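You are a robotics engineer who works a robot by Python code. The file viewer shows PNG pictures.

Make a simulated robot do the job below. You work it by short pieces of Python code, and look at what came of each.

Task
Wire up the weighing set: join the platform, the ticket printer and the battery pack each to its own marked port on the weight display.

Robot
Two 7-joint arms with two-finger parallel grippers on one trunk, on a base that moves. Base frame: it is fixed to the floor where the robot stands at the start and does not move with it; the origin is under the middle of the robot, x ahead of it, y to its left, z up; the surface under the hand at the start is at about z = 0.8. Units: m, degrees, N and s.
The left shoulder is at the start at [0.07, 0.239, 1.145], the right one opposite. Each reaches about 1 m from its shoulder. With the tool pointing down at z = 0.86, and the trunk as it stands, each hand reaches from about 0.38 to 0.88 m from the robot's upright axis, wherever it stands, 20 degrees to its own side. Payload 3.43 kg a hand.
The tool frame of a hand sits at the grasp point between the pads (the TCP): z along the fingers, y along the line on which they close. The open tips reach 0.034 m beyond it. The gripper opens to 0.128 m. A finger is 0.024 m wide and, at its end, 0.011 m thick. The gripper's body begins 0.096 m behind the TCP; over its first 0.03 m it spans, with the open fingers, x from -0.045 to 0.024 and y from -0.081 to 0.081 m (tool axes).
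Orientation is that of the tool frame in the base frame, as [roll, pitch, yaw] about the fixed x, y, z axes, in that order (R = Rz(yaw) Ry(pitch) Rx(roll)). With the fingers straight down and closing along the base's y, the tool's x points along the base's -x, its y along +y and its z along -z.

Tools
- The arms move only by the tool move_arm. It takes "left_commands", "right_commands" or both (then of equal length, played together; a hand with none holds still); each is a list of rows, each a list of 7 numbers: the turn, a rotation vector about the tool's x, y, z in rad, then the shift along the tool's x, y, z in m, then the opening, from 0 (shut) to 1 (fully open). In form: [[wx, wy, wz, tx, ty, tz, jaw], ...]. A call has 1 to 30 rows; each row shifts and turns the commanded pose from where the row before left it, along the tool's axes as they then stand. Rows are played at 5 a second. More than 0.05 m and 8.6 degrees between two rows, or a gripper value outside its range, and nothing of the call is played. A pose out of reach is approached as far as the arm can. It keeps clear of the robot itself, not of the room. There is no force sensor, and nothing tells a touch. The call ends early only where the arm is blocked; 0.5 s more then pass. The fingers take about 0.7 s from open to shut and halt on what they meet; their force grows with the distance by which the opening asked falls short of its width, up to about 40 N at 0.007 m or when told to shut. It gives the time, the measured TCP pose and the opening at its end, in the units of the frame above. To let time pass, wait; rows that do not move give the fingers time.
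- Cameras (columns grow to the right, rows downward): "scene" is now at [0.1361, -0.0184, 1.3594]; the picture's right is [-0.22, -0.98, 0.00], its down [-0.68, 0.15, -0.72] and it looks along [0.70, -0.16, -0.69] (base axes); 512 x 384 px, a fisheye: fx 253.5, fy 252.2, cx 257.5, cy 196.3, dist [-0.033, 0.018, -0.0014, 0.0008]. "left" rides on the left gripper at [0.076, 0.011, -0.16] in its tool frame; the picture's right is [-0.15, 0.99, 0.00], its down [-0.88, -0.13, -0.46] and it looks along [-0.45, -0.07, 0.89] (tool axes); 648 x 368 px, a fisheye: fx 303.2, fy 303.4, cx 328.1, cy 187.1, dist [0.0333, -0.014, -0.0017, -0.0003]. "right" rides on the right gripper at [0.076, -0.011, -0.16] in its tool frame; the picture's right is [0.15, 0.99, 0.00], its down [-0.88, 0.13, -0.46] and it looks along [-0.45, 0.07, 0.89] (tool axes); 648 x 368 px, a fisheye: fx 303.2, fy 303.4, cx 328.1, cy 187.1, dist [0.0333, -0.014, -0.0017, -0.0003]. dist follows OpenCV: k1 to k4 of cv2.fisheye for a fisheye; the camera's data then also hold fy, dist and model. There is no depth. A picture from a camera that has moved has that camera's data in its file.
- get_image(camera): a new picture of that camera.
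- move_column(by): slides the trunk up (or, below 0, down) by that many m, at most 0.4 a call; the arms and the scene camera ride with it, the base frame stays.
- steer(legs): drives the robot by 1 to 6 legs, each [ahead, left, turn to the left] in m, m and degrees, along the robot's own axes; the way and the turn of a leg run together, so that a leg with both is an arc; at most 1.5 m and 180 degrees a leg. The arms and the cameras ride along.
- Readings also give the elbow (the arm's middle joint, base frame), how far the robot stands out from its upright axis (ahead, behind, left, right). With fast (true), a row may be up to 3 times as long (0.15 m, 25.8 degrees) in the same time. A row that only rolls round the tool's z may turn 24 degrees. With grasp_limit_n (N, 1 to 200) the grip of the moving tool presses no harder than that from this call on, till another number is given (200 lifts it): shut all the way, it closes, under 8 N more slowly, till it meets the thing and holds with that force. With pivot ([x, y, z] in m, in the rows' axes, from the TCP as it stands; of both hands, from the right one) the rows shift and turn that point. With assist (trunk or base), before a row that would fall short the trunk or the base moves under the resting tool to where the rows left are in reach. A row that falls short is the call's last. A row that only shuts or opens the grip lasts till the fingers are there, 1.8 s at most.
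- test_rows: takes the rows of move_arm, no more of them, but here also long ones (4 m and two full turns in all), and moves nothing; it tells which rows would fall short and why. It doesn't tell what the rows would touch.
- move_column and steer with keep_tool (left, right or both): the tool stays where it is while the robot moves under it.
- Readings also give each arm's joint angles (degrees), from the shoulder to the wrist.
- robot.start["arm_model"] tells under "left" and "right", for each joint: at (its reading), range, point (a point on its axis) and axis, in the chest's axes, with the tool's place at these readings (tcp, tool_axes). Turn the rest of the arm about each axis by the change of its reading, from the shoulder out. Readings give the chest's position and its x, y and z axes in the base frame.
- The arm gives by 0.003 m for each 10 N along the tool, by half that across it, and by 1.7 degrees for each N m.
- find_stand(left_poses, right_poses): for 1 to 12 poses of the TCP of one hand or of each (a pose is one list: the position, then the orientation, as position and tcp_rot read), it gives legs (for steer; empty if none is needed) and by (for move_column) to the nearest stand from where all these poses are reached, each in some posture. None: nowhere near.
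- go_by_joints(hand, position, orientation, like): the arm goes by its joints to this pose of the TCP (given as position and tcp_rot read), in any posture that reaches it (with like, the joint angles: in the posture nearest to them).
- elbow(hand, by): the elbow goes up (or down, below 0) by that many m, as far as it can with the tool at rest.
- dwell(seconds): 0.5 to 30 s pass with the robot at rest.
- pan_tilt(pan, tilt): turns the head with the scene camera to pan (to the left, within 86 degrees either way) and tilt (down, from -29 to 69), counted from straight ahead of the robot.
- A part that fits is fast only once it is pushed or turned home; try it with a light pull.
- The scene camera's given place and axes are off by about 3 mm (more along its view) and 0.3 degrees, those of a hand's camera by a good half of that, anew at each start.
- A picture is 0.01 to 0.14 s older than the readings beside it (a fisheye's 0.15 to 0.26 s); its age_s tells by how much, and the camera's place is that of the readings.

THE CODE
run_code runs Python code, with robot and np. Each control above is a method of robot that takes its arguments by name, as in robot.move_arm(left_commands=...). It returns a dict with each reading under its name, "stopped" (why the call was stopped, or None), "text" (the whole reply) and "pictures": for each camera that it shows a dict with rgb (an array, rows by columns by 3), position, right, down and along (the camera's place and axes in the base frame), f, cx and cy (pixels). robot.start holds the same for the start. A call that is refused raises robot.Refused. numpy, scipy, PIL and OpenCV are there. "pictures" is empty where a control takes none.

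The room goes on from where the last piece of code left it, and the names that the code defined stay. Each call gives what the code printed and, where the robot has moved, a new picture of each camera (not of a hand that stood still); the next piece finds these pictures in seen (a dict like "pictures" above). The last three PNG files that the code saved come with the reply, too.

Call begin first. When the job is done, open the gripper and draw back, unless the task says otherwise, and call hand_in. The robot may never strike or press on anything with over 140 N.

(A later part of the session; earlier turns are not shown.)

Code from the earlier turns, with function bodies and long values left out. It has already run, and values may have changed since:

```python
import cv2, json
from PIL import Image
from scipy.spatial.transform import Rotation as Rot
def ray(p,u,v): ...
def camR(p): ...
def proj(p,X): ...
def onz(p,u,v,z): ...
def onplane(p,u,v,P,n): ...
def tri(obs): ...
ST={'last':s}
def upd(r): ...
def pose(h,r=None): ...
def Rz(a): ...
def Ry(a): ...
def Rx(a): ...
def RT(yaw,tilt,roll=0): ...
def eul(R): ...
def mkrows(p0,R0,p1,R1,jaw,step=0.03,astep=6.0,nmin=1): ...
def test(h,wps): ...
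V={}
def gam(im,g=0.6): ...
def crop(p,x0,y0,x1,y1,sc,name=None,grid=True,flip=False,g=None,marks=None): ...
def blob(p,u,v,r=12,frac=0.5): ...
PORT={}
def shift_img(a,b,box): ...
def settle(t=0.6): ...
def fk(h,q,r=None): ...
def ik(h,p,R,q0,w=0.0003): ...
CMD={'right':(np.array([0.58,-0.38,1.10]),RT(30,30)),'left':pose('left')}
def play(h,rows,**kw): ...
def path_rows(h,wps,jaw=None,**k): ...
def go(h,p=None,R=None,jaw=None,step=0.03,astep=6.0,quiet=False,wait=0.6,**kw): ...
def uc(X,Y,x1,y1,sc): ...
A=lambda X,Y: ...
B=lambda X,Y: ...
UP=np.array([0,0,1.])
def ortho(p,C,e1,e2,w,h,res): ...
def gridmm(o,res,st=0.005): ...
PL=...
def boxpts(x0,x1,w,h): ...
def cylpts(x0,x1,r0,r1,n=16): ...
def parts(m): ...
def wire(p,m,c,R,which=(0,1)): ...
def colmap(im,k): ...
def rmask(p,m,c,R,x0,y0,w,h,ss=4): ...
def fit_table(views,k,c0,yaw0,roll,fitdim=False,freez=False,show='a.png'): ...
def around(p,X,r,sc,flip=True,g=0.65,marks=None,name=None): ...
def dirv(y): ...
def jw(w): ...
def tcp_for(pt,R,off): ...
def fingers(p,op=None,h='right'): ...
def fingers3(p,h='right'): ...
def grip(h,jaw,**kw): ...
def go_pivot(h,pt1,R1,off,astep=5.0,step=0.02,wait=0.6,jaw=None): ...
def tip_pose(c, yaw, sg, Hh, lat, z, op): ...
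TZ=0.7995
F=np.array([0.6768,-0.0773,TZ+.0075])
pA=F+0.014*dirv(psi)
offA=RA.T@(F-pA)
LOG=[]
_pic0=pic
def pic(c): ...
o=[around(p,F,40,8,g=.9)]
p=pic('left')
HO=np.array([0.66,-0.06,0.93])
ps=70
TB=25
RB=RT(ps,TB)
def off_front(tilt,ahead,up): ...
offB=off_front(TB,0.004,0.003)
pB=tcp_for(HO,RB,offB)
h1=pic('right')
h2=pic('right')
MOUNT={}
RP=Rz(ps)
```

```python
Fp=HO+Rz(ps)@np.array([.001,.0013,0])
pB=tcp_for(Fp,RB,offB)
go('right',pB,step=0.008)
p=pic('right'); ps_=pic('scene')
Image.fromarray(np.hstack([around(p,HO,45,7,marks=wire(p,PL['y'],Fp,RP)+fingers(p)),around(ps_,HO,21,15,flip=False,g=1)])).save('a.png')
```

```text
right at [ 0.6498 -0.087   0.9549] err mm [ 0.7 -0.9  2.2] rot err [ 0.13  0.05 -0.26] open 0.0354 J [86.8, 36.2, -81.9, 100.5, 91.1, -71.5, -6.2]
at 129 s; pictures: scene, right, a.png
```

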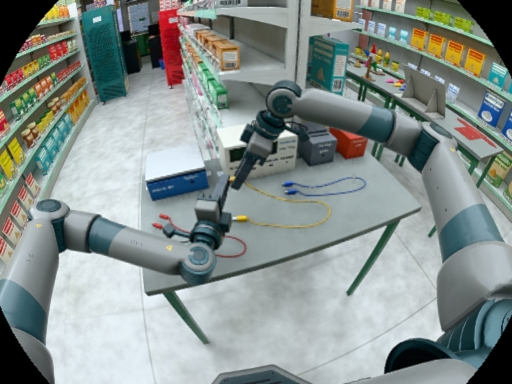

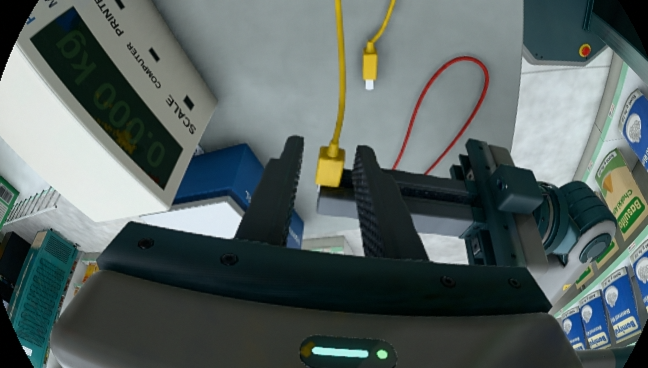

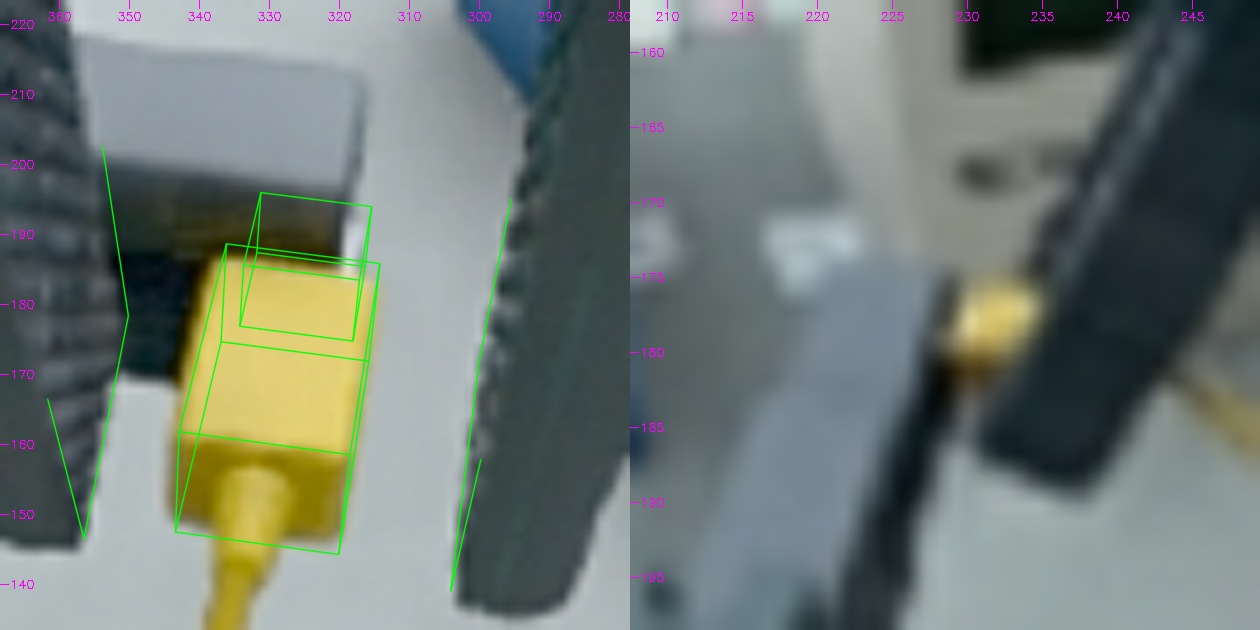

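```python
go('right',pB+Rz(ps)@np.array([0,.001,-.001]))
grip('right',0,grasp_limit_n=200)
grip('left',jw(0.035))
pl,Rl=CMD['left']
go('left',pl-Rl[:,2]*0.07+Rz(ps)@np.array([.005,0,0]),step=0.015,jaw=jw(0.035))
grip('left',1.0)
p=pic('right'); q=pic('left')
t,R=pose('right'); Fh=t+R@offB
Image.fromarray(np.hstack([around(a,Fh,45,7,marks=wire(a,PL['y'],Fh,RP),g=g) for a,g in((p,.65),(q,.9))])).save('a.png')
```

```text
right at [ 0.6484 -0.0859  0.9509] err mm [ 0.2 -0.1 -0.8] rot err [ 0.13  0.05 -0.26] open 0.0354 J [86.7, 36.2, -81.9, 100.7, 91.0, -71.4, -6.0]
right opening 0.0157
left opening 0.0347
left at [ 0.5723 -0.0069  0.9312] err mm [-0.7  1.2  1.2] rot err [-0.03  0.22 -0.2 ] open 0.0347 J [74.6, 23.2, -115.7, 130.9, -31.2, -94.5, 13.2]
left opening 0.1278
at 136 s; pictures: scene, right, left, a.png
```

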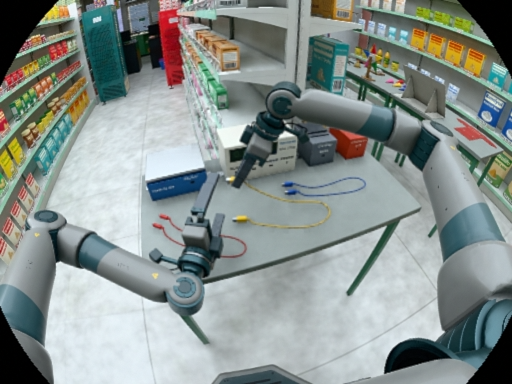

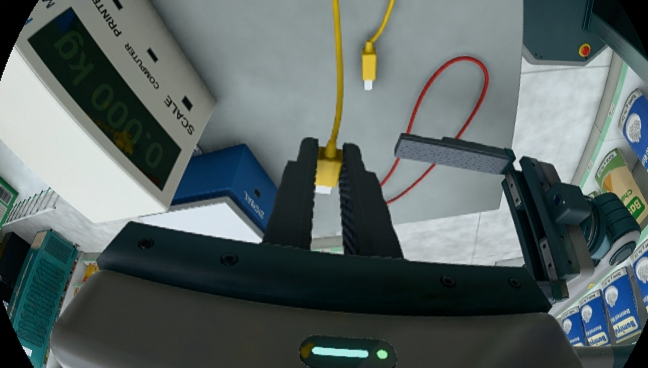

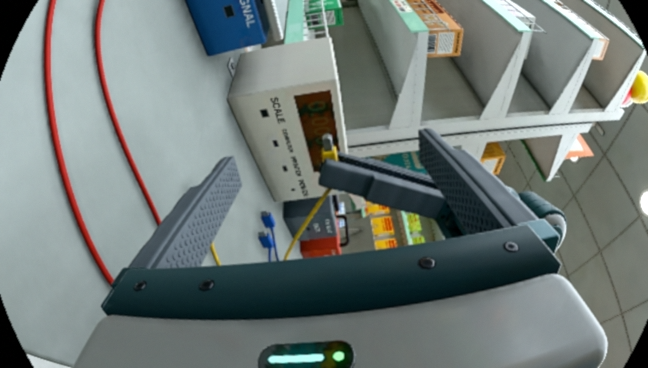

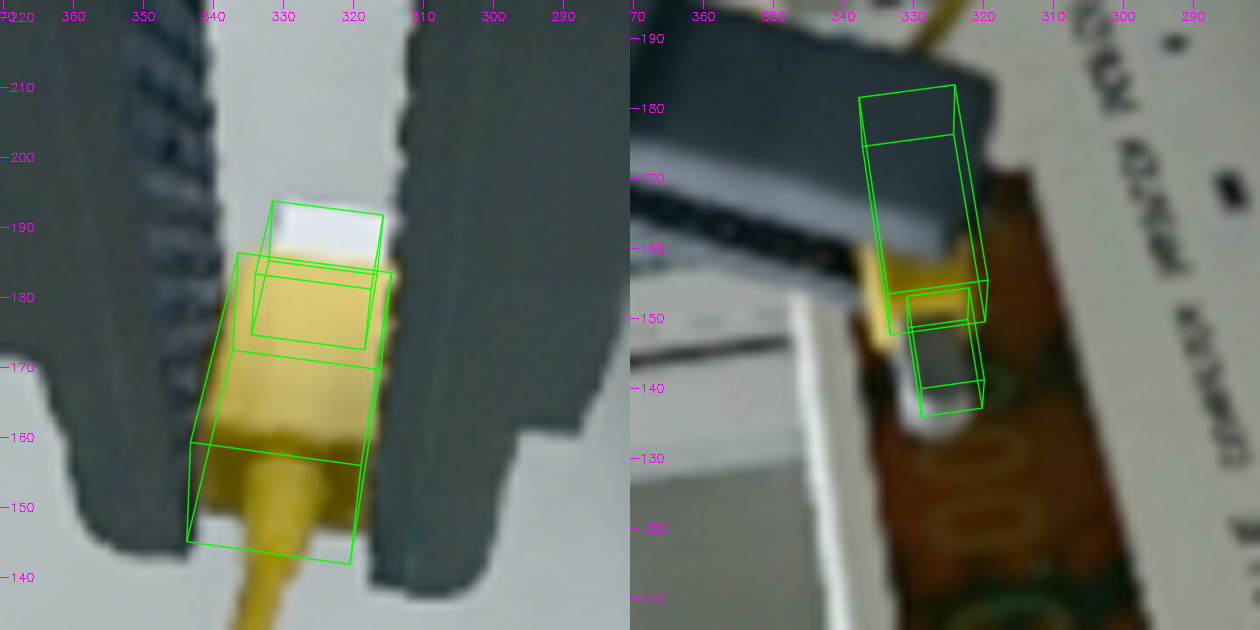

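```python
YAW=5.9; NF=Rz(YAW)@np.array([1.,0,0]); LF=Rz(YAW)@np.array([0,1.,0])
PORT['SCALE']=PORT['POWER']+0.18*LF; PORT['COMP']=PORT['POWER']+0.12*LF; print(PORT['SCALE'])
def view_pose(h,C,yaw,tilt,roll=0):
    R=RT(yaw,tilt,roll); return np.array(C)-R@MOUNT[h][0],R
pv,Rv=view_pose('left',PORT['SCALE']+0.28*dirv(131)+[0,0,.035],-52,66); print(pv)
test('left',[((0.60,0.05,0.96),RT(-60,70,45)),(pv+[-.03,.03,.04],Rv),(pv,Rv)])
print(ik('left',pv,Rv,ST['last']['left_joint angles']))
RI=RT(YAW,TB)
def plug_at(port,gap,l,R,off,lat=0,up=0): return tcp_for(PORT[port]-NF*(gap+l)+LF*lat+UP*up,R,off)
test('right',[(plug_at('SCALE',.05,.0125,RI,offB,up=.04),RI),(plug_at('SCALE',.025,.0125,RI,offB),RI)])
```

```text
[ 0.797  -0.0934  0.844 ]
[ 0.7129 -0.0287  0.8836]
every row is in reach
(array([ 74.,  32., -93., 100.,  28., -23.,  51.]), 0.0)
every row is in reach
at 136 s; pictures: scene
```

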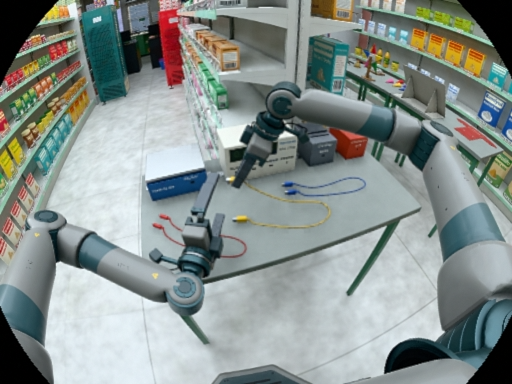

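```python
go_pivot('right',PORT['SCALE']-NF*0.07+UP*0.05,RI,offB,wait=0)
go('right',plug_at('SCALE',.02,.0125,RI,offB),RI,step=0.015)
go('left',(0.60,0.05,0.96),RT(-60,70,45),jaw=jw(0.05),wait=0)
go('left',pv+[-.03,.03,.03],Rv,wait=0)
go('left',pv+[-.008,.008,0],Rv,step=0.01)
print(ST['last']['left_elbow'])
def rect(p,port,w,h,d=0):
    P=PORT[port]-NF*d; return proj(p,np.array([P+a*LF*w/2+b*UP*h/2 for a,b in[(-1,-1),(1,-1),(1,1),(-1,1),(-1,-1)]]))
p=pic('right'); q=pic('left'); t,R=pose('right'); Fh=t+R@offB
Image.fromarray(np.hstack([around(a,Fh+NF*.01,45,8,marks=wire(a,PL['y'],Fh,Rz(YAW))+[rect(a,'SCALE',.0135,.0097)],g=g) for a,g in((p,.65),(q,.9))])).save('a.png')
```

```text
right pivot at [ 0.7282 -0.0997  0.8928] err mm [ 0.9  0.9 -1.3] rot err [ 0.09  0.01 -0.06] open 0.0157 J [87.4, 29.6, -88.4, 101.4, 64.6, -80.7, 67.6]
right at [ 0.7354 -0.0993  0.8675] err mm [-0.1  0.4  0.7] rot err [ 0. -0. -0.] open 0.0157 J [83.3, 26.8, -89.4, 92.5, 61.5, -75.7, 63.2]
left at [0.5982 0.0534 0.9609] err mm [-1.8  3.4  0.9] rot err [-0.17  0.03 -0.08] open 0.0626 J [81.6, 48.6, -104.3, 130.7, -10.5, -38.0, 44.7]
left at [0.6816 0.0019 0.9158] err mm [-1.3  0.6  2.2] rot err [-0.  -0.  -0.2] open 0.0497 J [81.0, 38.1, -100.0, 109.9, 20.8, -23.5, 63.6]
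left at [ 0.7032 -0.0217  0.8838] err mm [-1.7 -1.   0.2] rot err [-0.   0.  -0.3] open 0.0497 J [77.4, 33.7, -98.9, 103.0, 19.2, -21.5, 62.8]
[0.4357, 0.4495, 1.0643]
at 149 s; pictures: scene, right, left, a.png
```

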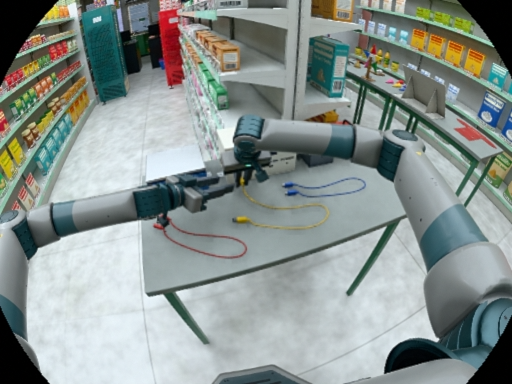

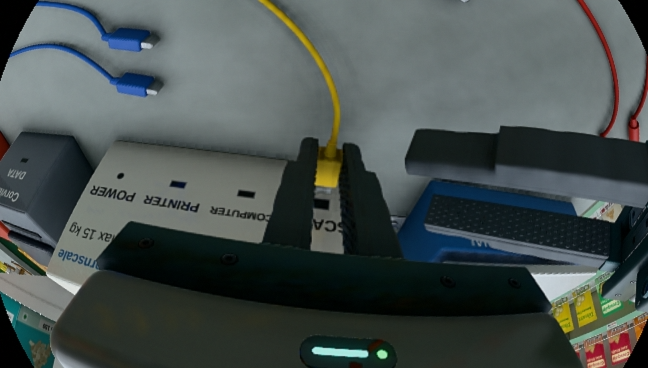

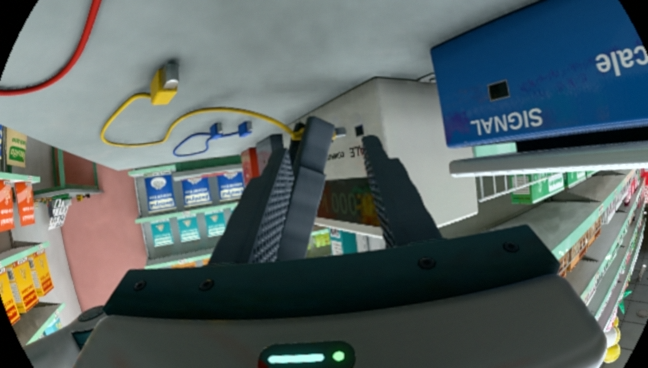

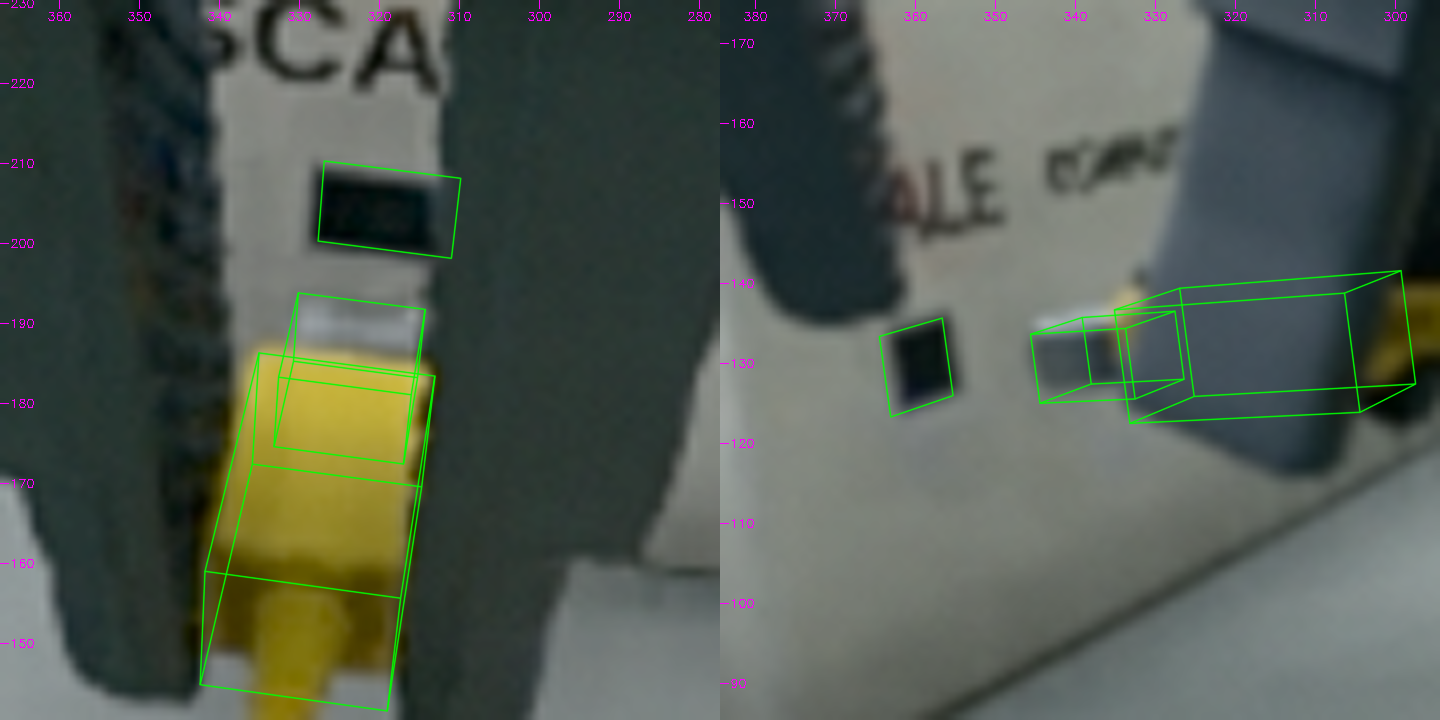

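```python
def nudge(h,f=0,l=0,u=0,step=0.004,**k): return go(h,CMD[h][0]+(NF*f+LF*l+UP*u)*1e-3,step=step,**k)
PSZ={'SCALE':(.0135,.0097),'SIGNAL':(.0135,.0097),'PRINTER':(.0132,.0057),'COMP':(.0132,.0057),'DATA':(.0132,.0057),'POWER':(.0067,.0067),'OUT':(.0067,.0067)}
def shifted(p,X,uv):
    # copy of p whose place is shifted so that X projects on uv
    o,d=ray(p,*uv); q=dict(p); v=np.array(X)-o; q['position']=o+(v-d*np.dot(v,d)); return q
def avgpic(c,n=3):
    ps=[pic(c) for _ in range(n)]; p=ps[-1]; p['rgb']=np.mean([a['rgb'] for a in ps],0).round().astype(np.uint8); return p
def tunnel(p,port,w,h,L=0.02):
    P=PORT[port]; return [proj(p,np.array([P+a*LF*w/2+b*UP*h/2-NF*d for d in(0,L)])) for a,b in[(1,-1),(1,1),(-1,1)]]
nudge('right',16,0.7,-1.2)
p=avgpic('right'); q=avgpic('left')
q2=shifted(q,PORT['SCALE'],blob(q,*proj(q,PORT['SCALE']),r=9))
p2=shifted(p,PORT['COMP'],blob(p,*proj(p,PORT['COMP'])))
print(q2['position']-q['position'],p2['position']-p['position'])
Image.fromarray(np.vstack([np.hstack([around(a,PORT['SCALE']-NF*.006,22,14,marks=mk and tunnel(a,'SCALE',.012,.008)+[rect(a,'SCALE',*PSZ['SCALE'])],g=g) for a,g in((p2,.65),(q2,.8))]) for mk in(None,1)])).save('a.png')
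```

```text
right at [ 0.7514 -0.098   0.8651] err mm [ 0.  -0.6 -0.5] rot err [-0.1   0.09 -0.04] open 0.0157 J [82.7, 25.4, -89.3, 88.7, 61.5, -74.5, 61.1]
[-0.0005 -0.0003 -0.0006] [ 0.0001 -0.0005  0.0003]
at 151 s; pictures: scene, right, a.png
```

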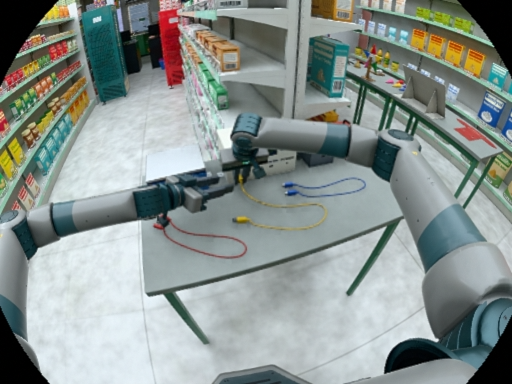

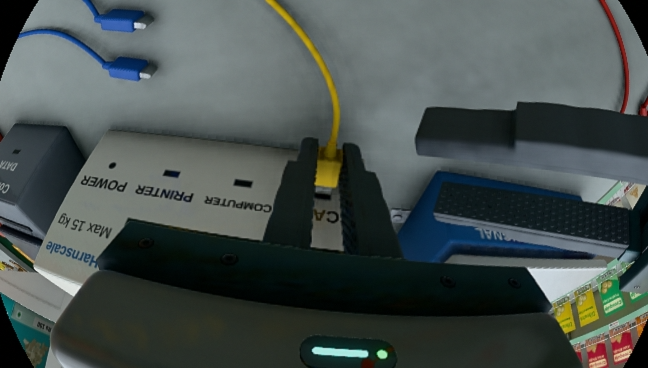

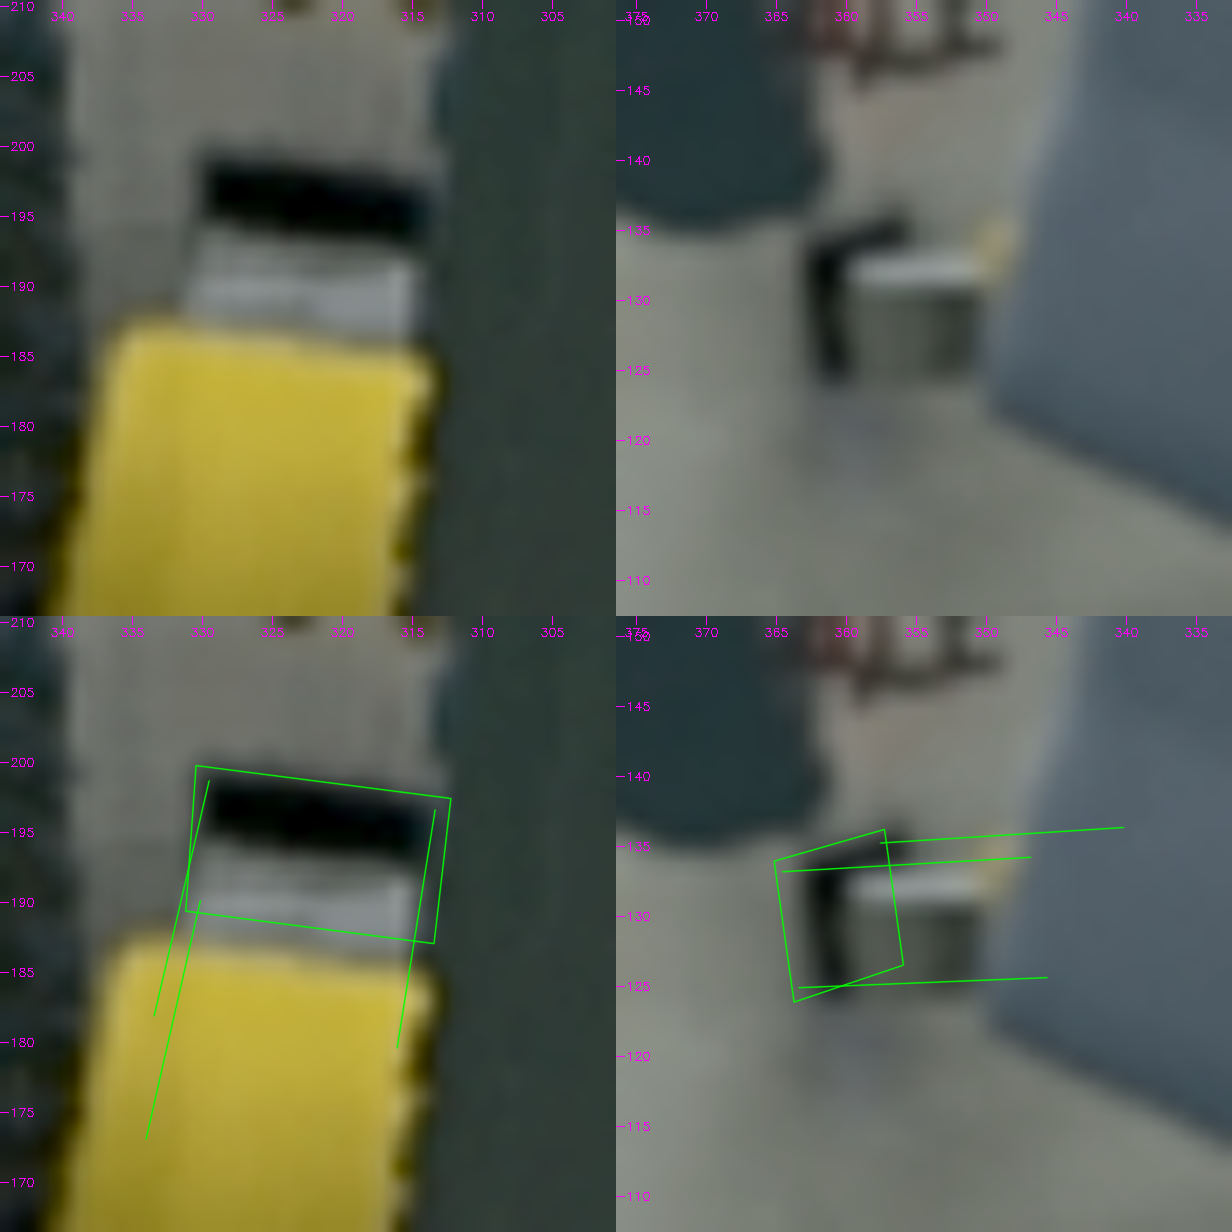

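```python
def look(port,w,h,qref=None,ref='COMP',r=22,sc=14,name='a.png',hb='right',hv='left',n=3):
    p=avgpic(hb,n); q=avgpic(hv,n)
    p2=shifted(p,PORT[ref],blob(p,*proj(p,PORT[ref]))) if ref else p
    q2=dict(q)
    if qref is not None:
        for k in('position','right','down','along'): q2[k]=qref[k]
    Image.fromarray(np.vstack([np.hstack([around(a,PORT[port]-NF*.006,r,sc,marks=mk and tunnel(a,port,w,h)+[rect(a,port,*PSZ[port])],g=g) for a,g in((p2,.65),(q2,.8))]) for mk in(None,1)])).save(name)
    return p2,q2
QREF=shifted(q,PORT['SCALE'],(359.3,130.0))
nudge('right',1.5,0.4,1.3)
look('SCALE',.012,.008,QREF);
```

```text
right at [ 0.752  -0.0974  0.8677] err mm [-0.8 -0.6  0.8] rot err [-0.1   0.09 -0.04] open 0.0157 J [82.8, 25.3, -89.2, 88.5, 61.7, -74.5, 60.9]
at 152 s; pictures: scene, a.png
```

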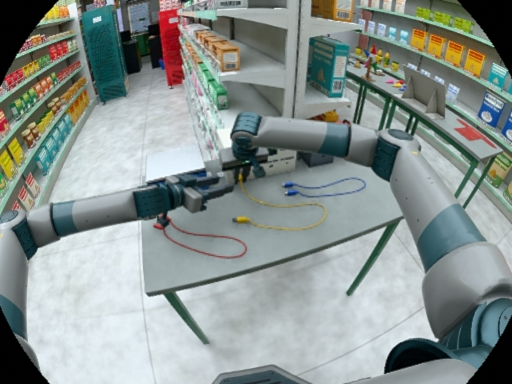

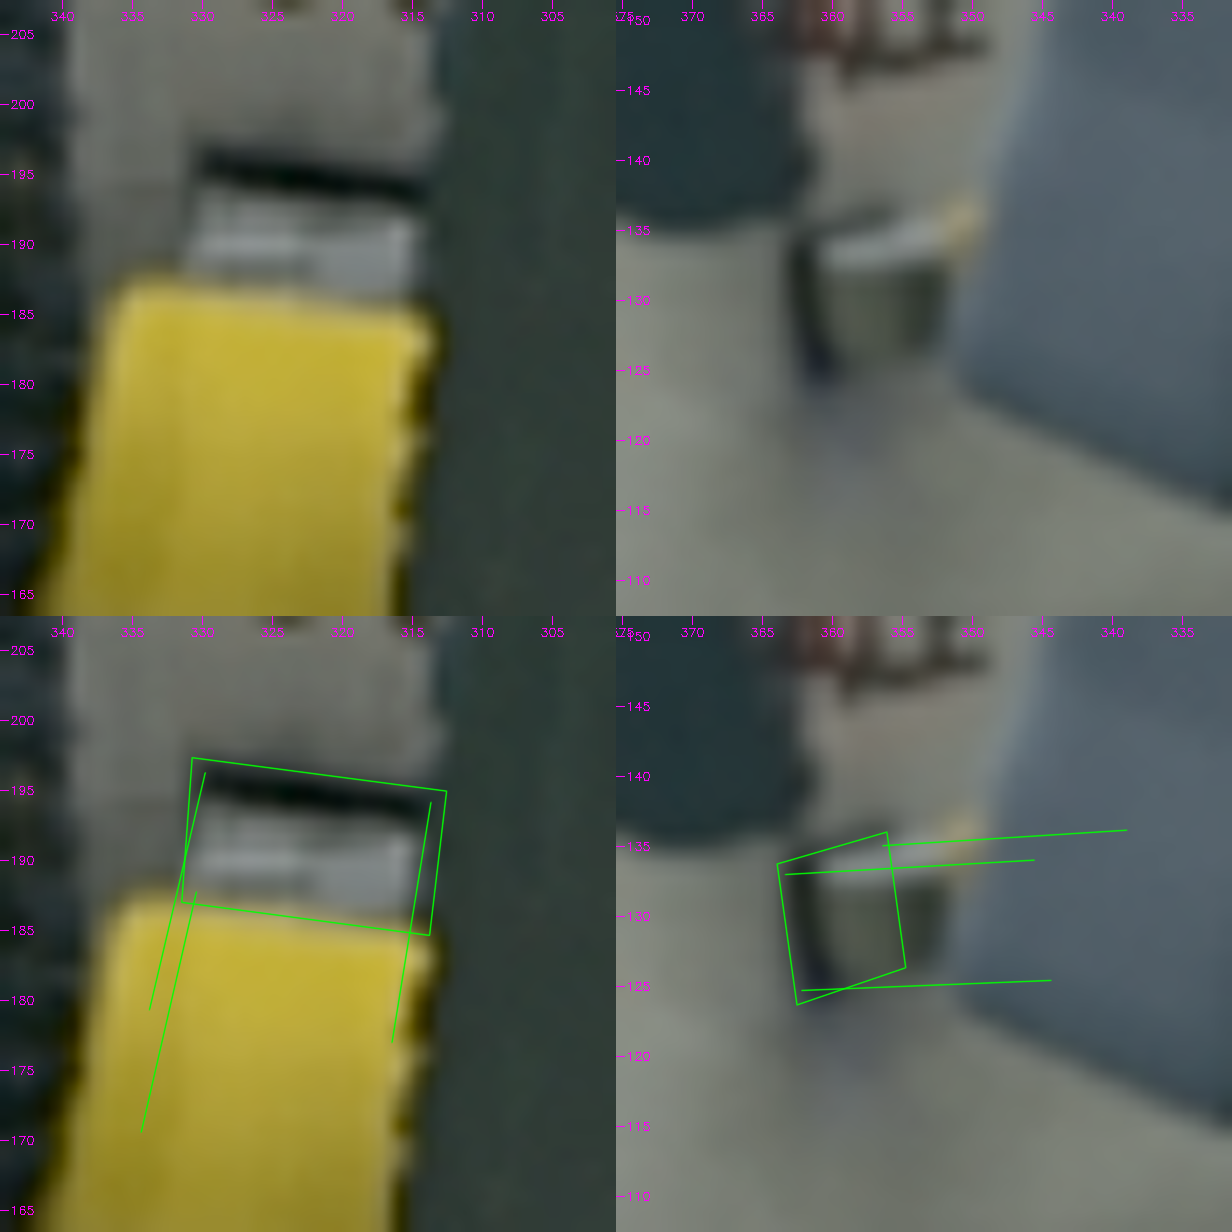

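```python
nudge('right',7,0,0,step=0.0015)
look('SCALE',.012,.008,QREF);
```

```text
right at [ 0.7595 -0.0962  0.8668] err mm [-0.3 -0.1 -0.1] rot err [-0.02  0.2  -0.2 ] open 0.0157 J [82.8, 24.6, -89.0, 86.7, 62.1, -74.2, 59.7]
at 154 s; pictures: scene, right, a.png
```

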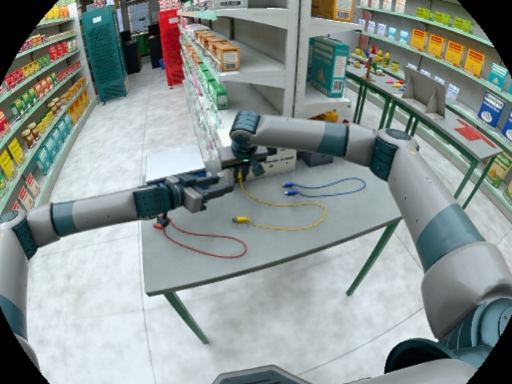

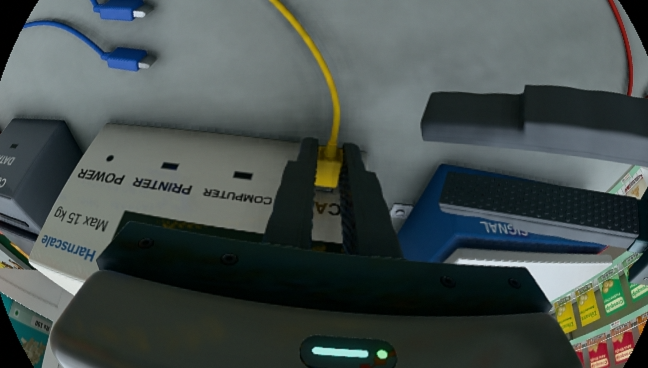

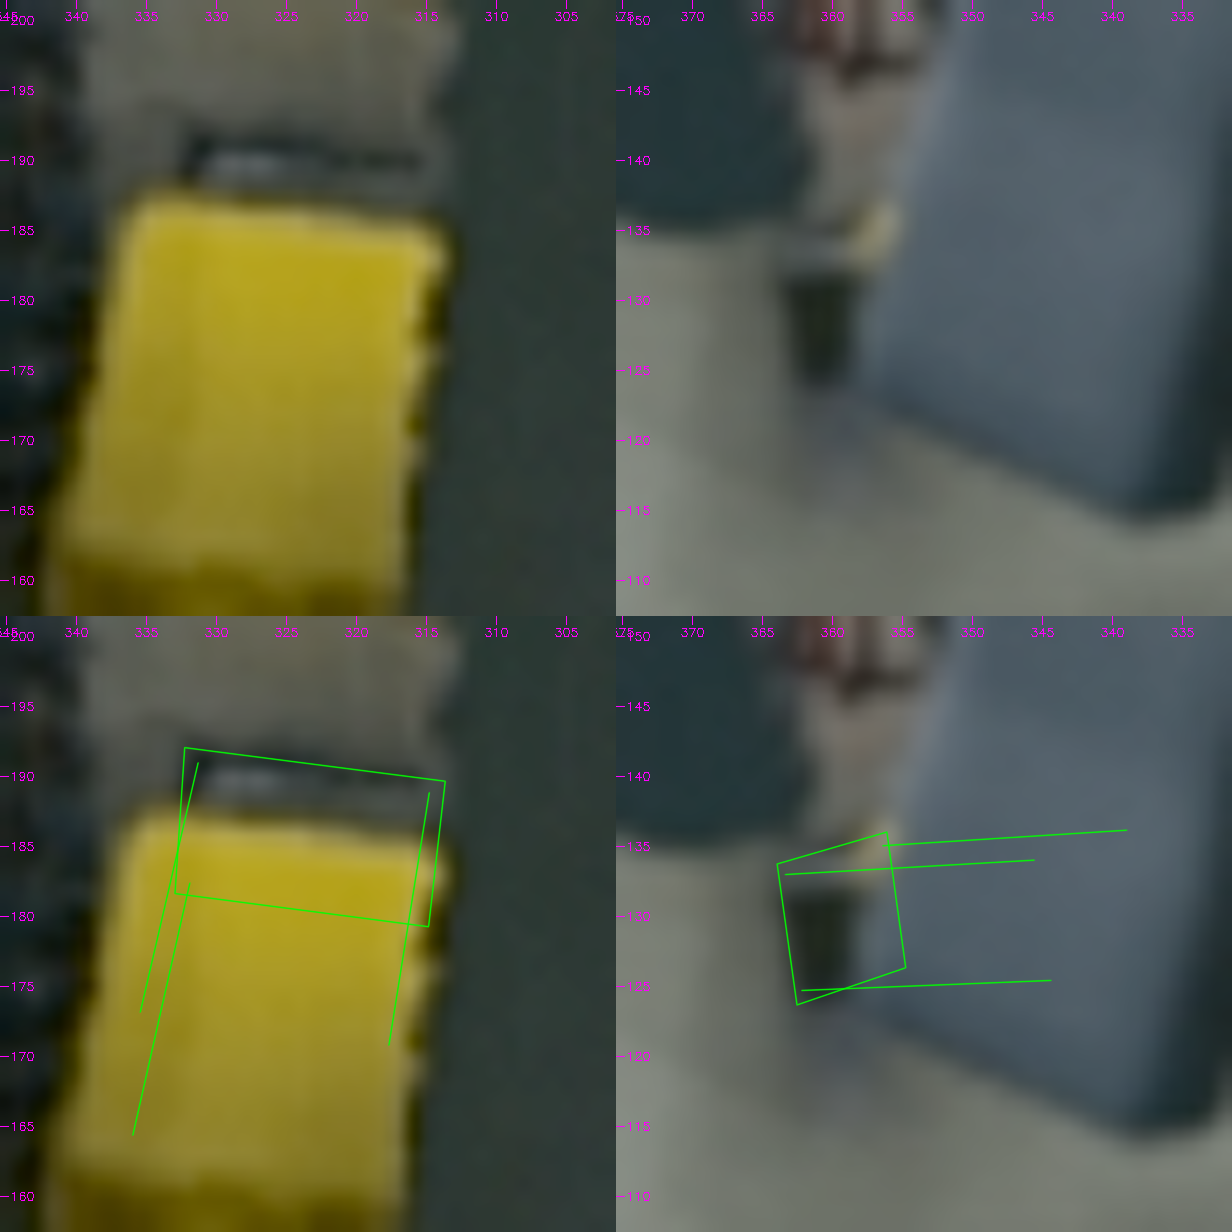

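```python
def track(a,b,box):
    x0,y0,x1,y1=[int(v) for v in box]
    A=cv2.cvtColor(a['rgb'],cv2.COLOR_RGB2GRAY).astype(np.float32);B=cv2.cvtColor(b['rgb'],cv2.COLOR_RGB2GRAY).astype(np.float32)
    T=A[y0:y1,x0:x1]; m=14; X0,Y0=max(x0-m,0),max(y0-m,0)
    r=cv2.matchTemplate(B[Y0:y1+m,X0:x1+m],T,cv2.TM_CCOEFF_NORMED); _,sc,_,(i,j)=cv2.minMaxLoc(r)
    W=np.array([[1,0,X0+i],[0,1,Y0+j]],np.float32)
    try: cc,W=cv2.findTransformECC(T,B,W,cv2.MOTION_TRANSLATION,(3,60,1e-5),None,1)
    except Exception as e: pass
    return W[:,2]-[x0,y0]
def advance(a,b,X,half=(16,12)):
    u,v=proj(a,X); d=track(a,b,(u-half[0],v-half[1],u+half[0],v+half[1]))
    J=np.array([proj(a,X-e*1e-3)-proj(a,X) for e in(NF,LF)]).T
    return np.linalg.solve(J,d)
def push(h,steps,X,a=None,box=(318,150,338,184)):
    a=a or avgpic(h,2); tot=0
    for f in steps:
        st=nudge(h,f,step=0.001,quiet=True); tot+=f; b=avgpic(h,2); t,R=pose(h)
        print('cmd',tot,'seen fwd,lat',np.round(advance(a,b,X),2),'lag',np.round(np.array([NF,LF,UP])@(t-CMD[h][0])*1000,1),'rot',np.round(np.degrees(Rot.from_matrix(R@CMD[h][1].T).as_rotvec()),1),'slip px',np.round(track(a,b,box),2),ST['last'][h+'_opening'])
        if st: break
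    return a
a0=push('right',[2,2,2,2,2],PORT['COMP'])
look('SCALE',.012,.008,QREF);
```

```text
cmd 2 seen fwd,lat [1.03 0.15] lag [-1.2  0.6  0. ] rot [-0.   0.3  0.1] slip px [0.06 0.17] 0.0157
cmd 4 seen fwd,lat [2.38 0.13] lag [-1.2  0.7 -1. ] rot [-0.1  0.4  0.1] slip px [ 0.07 -0.01] 0.0157
cmd 6 seen fwd,lat [3.38 0.11] lag [-2.9  0.7 -0.3] rot [-0.2  0.6 -0.2] slip px [0.14 0.14] 0.0157
cmd 8 seen fwd,lat [6.64 0.12] lag [-2.1 -0.5  1.5] rot [-0.1  0.5 -0. ] slip px [ 0.11 -0.02] 0.0157
cmd 10 seen fwd,lat [7.52 0.13] lag [-1.9  1.3  0.8] rot [-0.2  0.5 -0.1] slip px [0.04 0.05] 0.0157
at 161 s; pictures: scene, right, a.png
```

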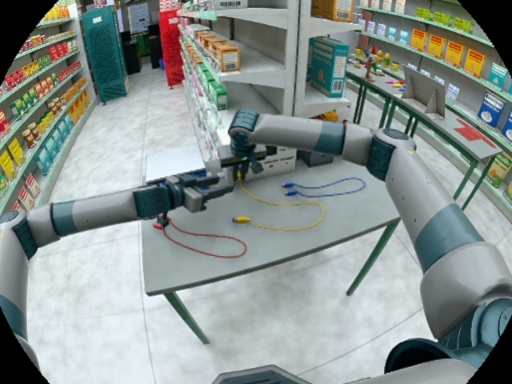

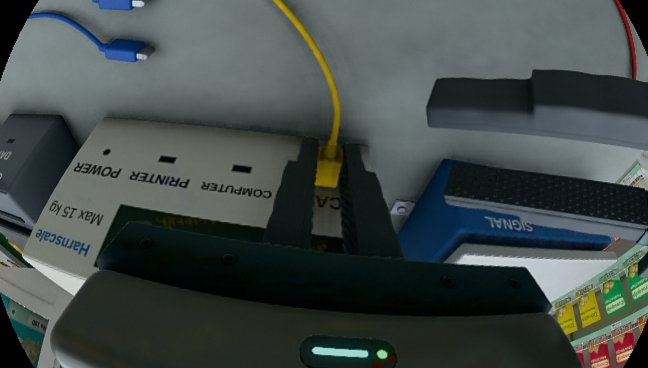

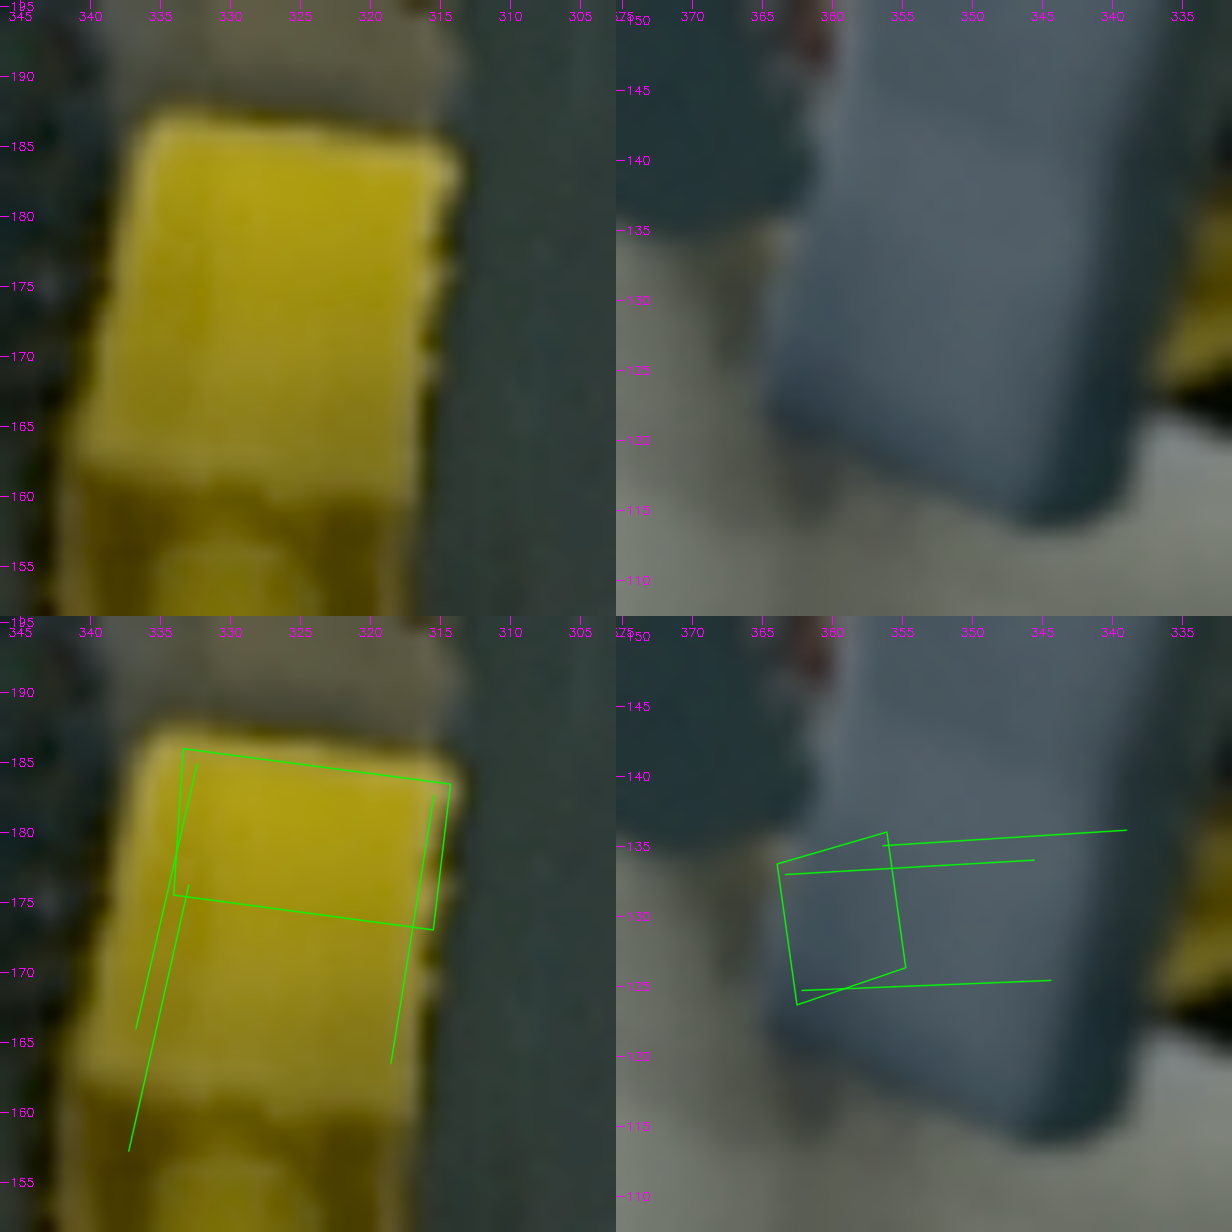

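```python
push('right',[1,1,-2,-2,-1,-1,1.5],PORT['COMP'],a=a0);
```

```text
cmd 1 seen fwd,lat [7.65 0.09] lag [-2.9  1.3  0.9] rot [-0.1  0.5  0.1] slip px [-0.01 -0.16] 0.0157
cmd 2 seen fwd,lat [7.64 0.1 ] lag [-3.9  1.3  0.9] rot [-0.2  0.6  0.1] slip px [ 0.   -0.05] 0.0157
cmd 0 seen fwd,lat [7.65 0.12] lag [-1.9  1.2  0.8] rot [-0.1  0.5  0.1] slip px [ 0.06 -0.05] 0.0157
cmd -2 seen fwd,lat [7.53 0.15] lag [-0.   1.3  0.6] rot [-0.   0.3 -0. ] slip px [ 0.04 -0.06] 0.0157
cmd -3 seen fwd,lat [7.46 0.17] lag [1.  1.3 0.6] rot [-0.   0.2 -0. ] slip px [0.04 0.03] 0.0157
cmd -4 seen fwd,lat [7.5  0.16] lag [1.9 1.2 0.5] rot [ 0.  -0.1 -0. ] slip px [0.2  0.06] 0.0157
cmd -2.5 seen fwd,lat [7.52 0.17] lag [0.5 1.2 0.6] rot [-0.1  0.1  0.1] slip px [0.05 0.02] 0.0157
at 169 s; pictures: scene
```

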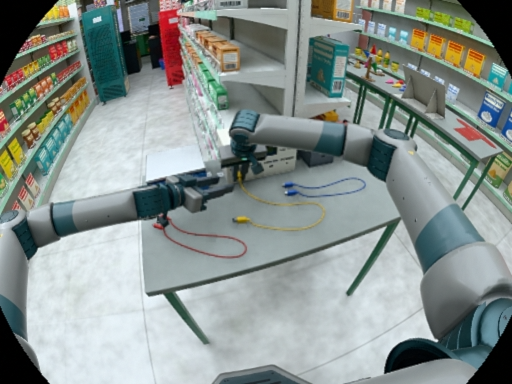

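```python
grip('right',jw(0.034))
p0,R0=CMD['right']; go('right',p0-R0[:,2]*0.06,step=0.012)
q=avgpic('left'); p=avgpic('right')
Image.fromarray(np.hstack([around(a,PORT['SCALE']-NF*.012,35,10,g=g) for a,g in((p,.65),(q,.8))])).save('a.png')
```

```text
right opening 0.0335
right at [ 0.7429 -0.0978  0.9209] err mm [ 0.9  0.2 -0.4] rot err [-0.04  0.4  -0.  ] open 0.0335 J [86.2, 26.3, -86.1, 91.5, 65.0, -79.6, 60.7]
at 172 s; pictures: scene, right, a.png
```

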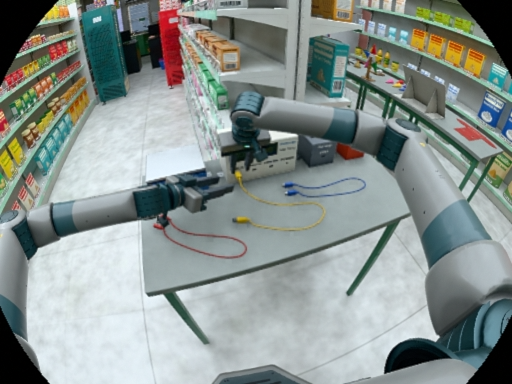

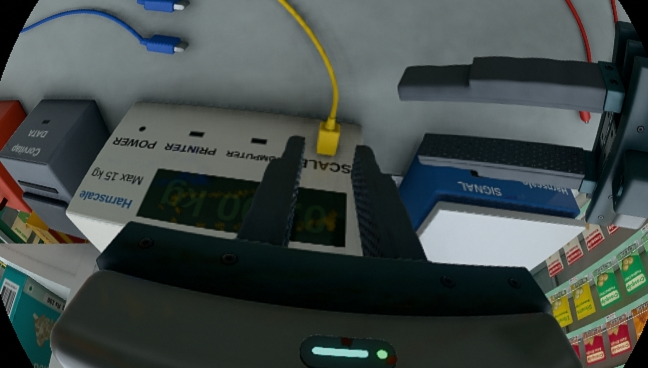

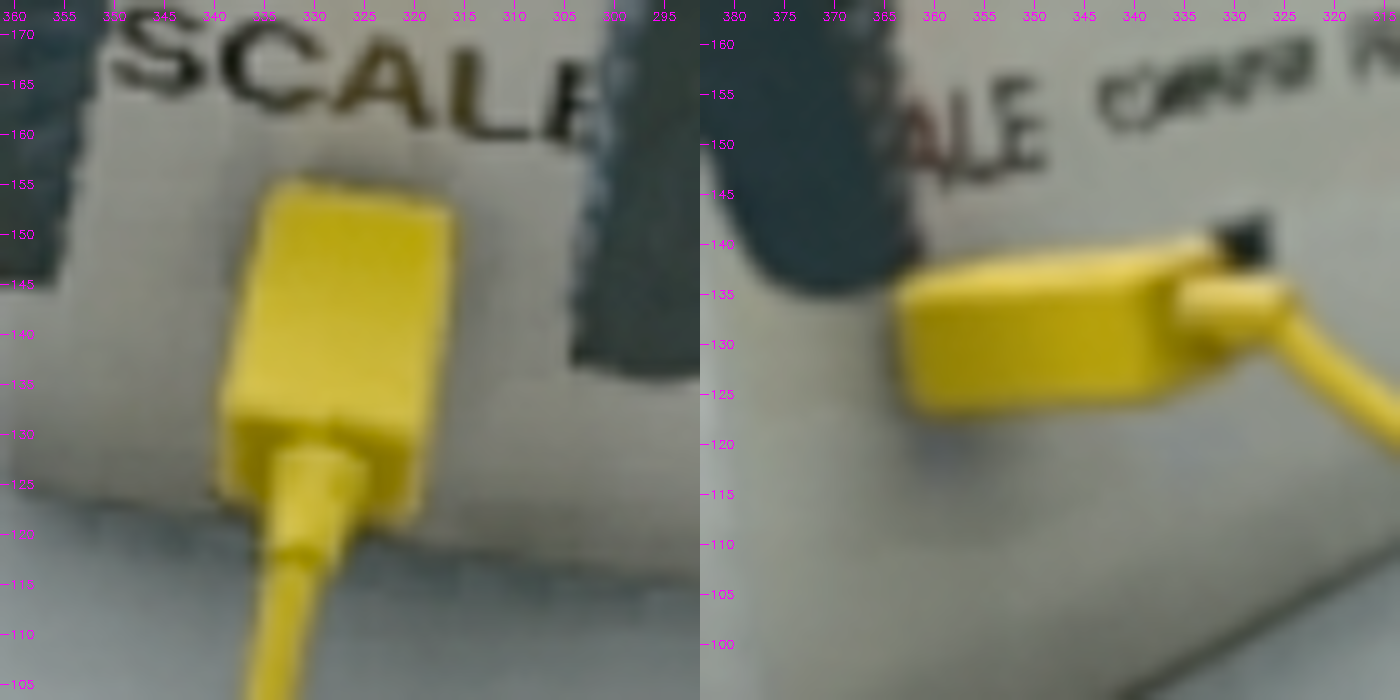

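```python
go('right',(0.66,-0.2,1.0),RT(40,25),wait=0,quiet=True)
go('right',(0.60,-0.25,1.0),RT(70,25),wait=0,quiet=True)
go('left',(0.66,0.02,0.93),RT(-60,55),wait=0,jaw=jw(0.03))
go('left',(0.625,-0.045,0.875),RT(-92,0))
p=pic('left')
def findplug(p,k,X,r=30):
    u,v=proj(p,X); cm=colmap(p['rgb'],k); m=cv2.morphologyEx((cm>.5).astype(np.uint8),cv2.MORPH_OPEN,cv2.getStructuringElement(cv2.MORPH_ELLIPSE,(9,9)))
    n,lab,st,cen=cv2.connectedComponentsWithStats(m)
    i=1+np.argmin(np.hypot(*(cen[1:]-[u,v]).T)); return onz(p,*cen[i],TZ+.007)
c=findplug(p,'y',(0.62,-0.08,0.807)); print(c)
Y2c=fit_table([p],'y',c+.014*dirv(88),88,90,show=None)
around(p,Y2c[0],60,8,marks=wire(p,PL['y'],Y2c[0],Rz(Y2c[1])@Rx(90))+fingers(p,h='left'),name='a.png',g=.9);
```

```text
left at [0.6561 0.0192 0.9299] err mm [-3.9 -0.8 -0.1] rot err [-0.35 -0.   -0.15] open 0.0299 J [103.6, 34.9, -123.2, 110.3, 41.2, -12.1, 57.0]
left at [ 0.6222 -0.045   0.8755] err mm [-2.8  0.   0.5] rot err [-0.1  0.1 -0.1] open 0.0299 J [91.2, 8.5, -97.7, 83.6, 91.9, -82.4, -17.3]
[ 0.6176 -0.081   0.8065]
y front centre [ 0.6207 -0.0624  0.8072] yaw 80.2 cost 33.7
at 182 s; pictures: scene, right, left, a.png
```

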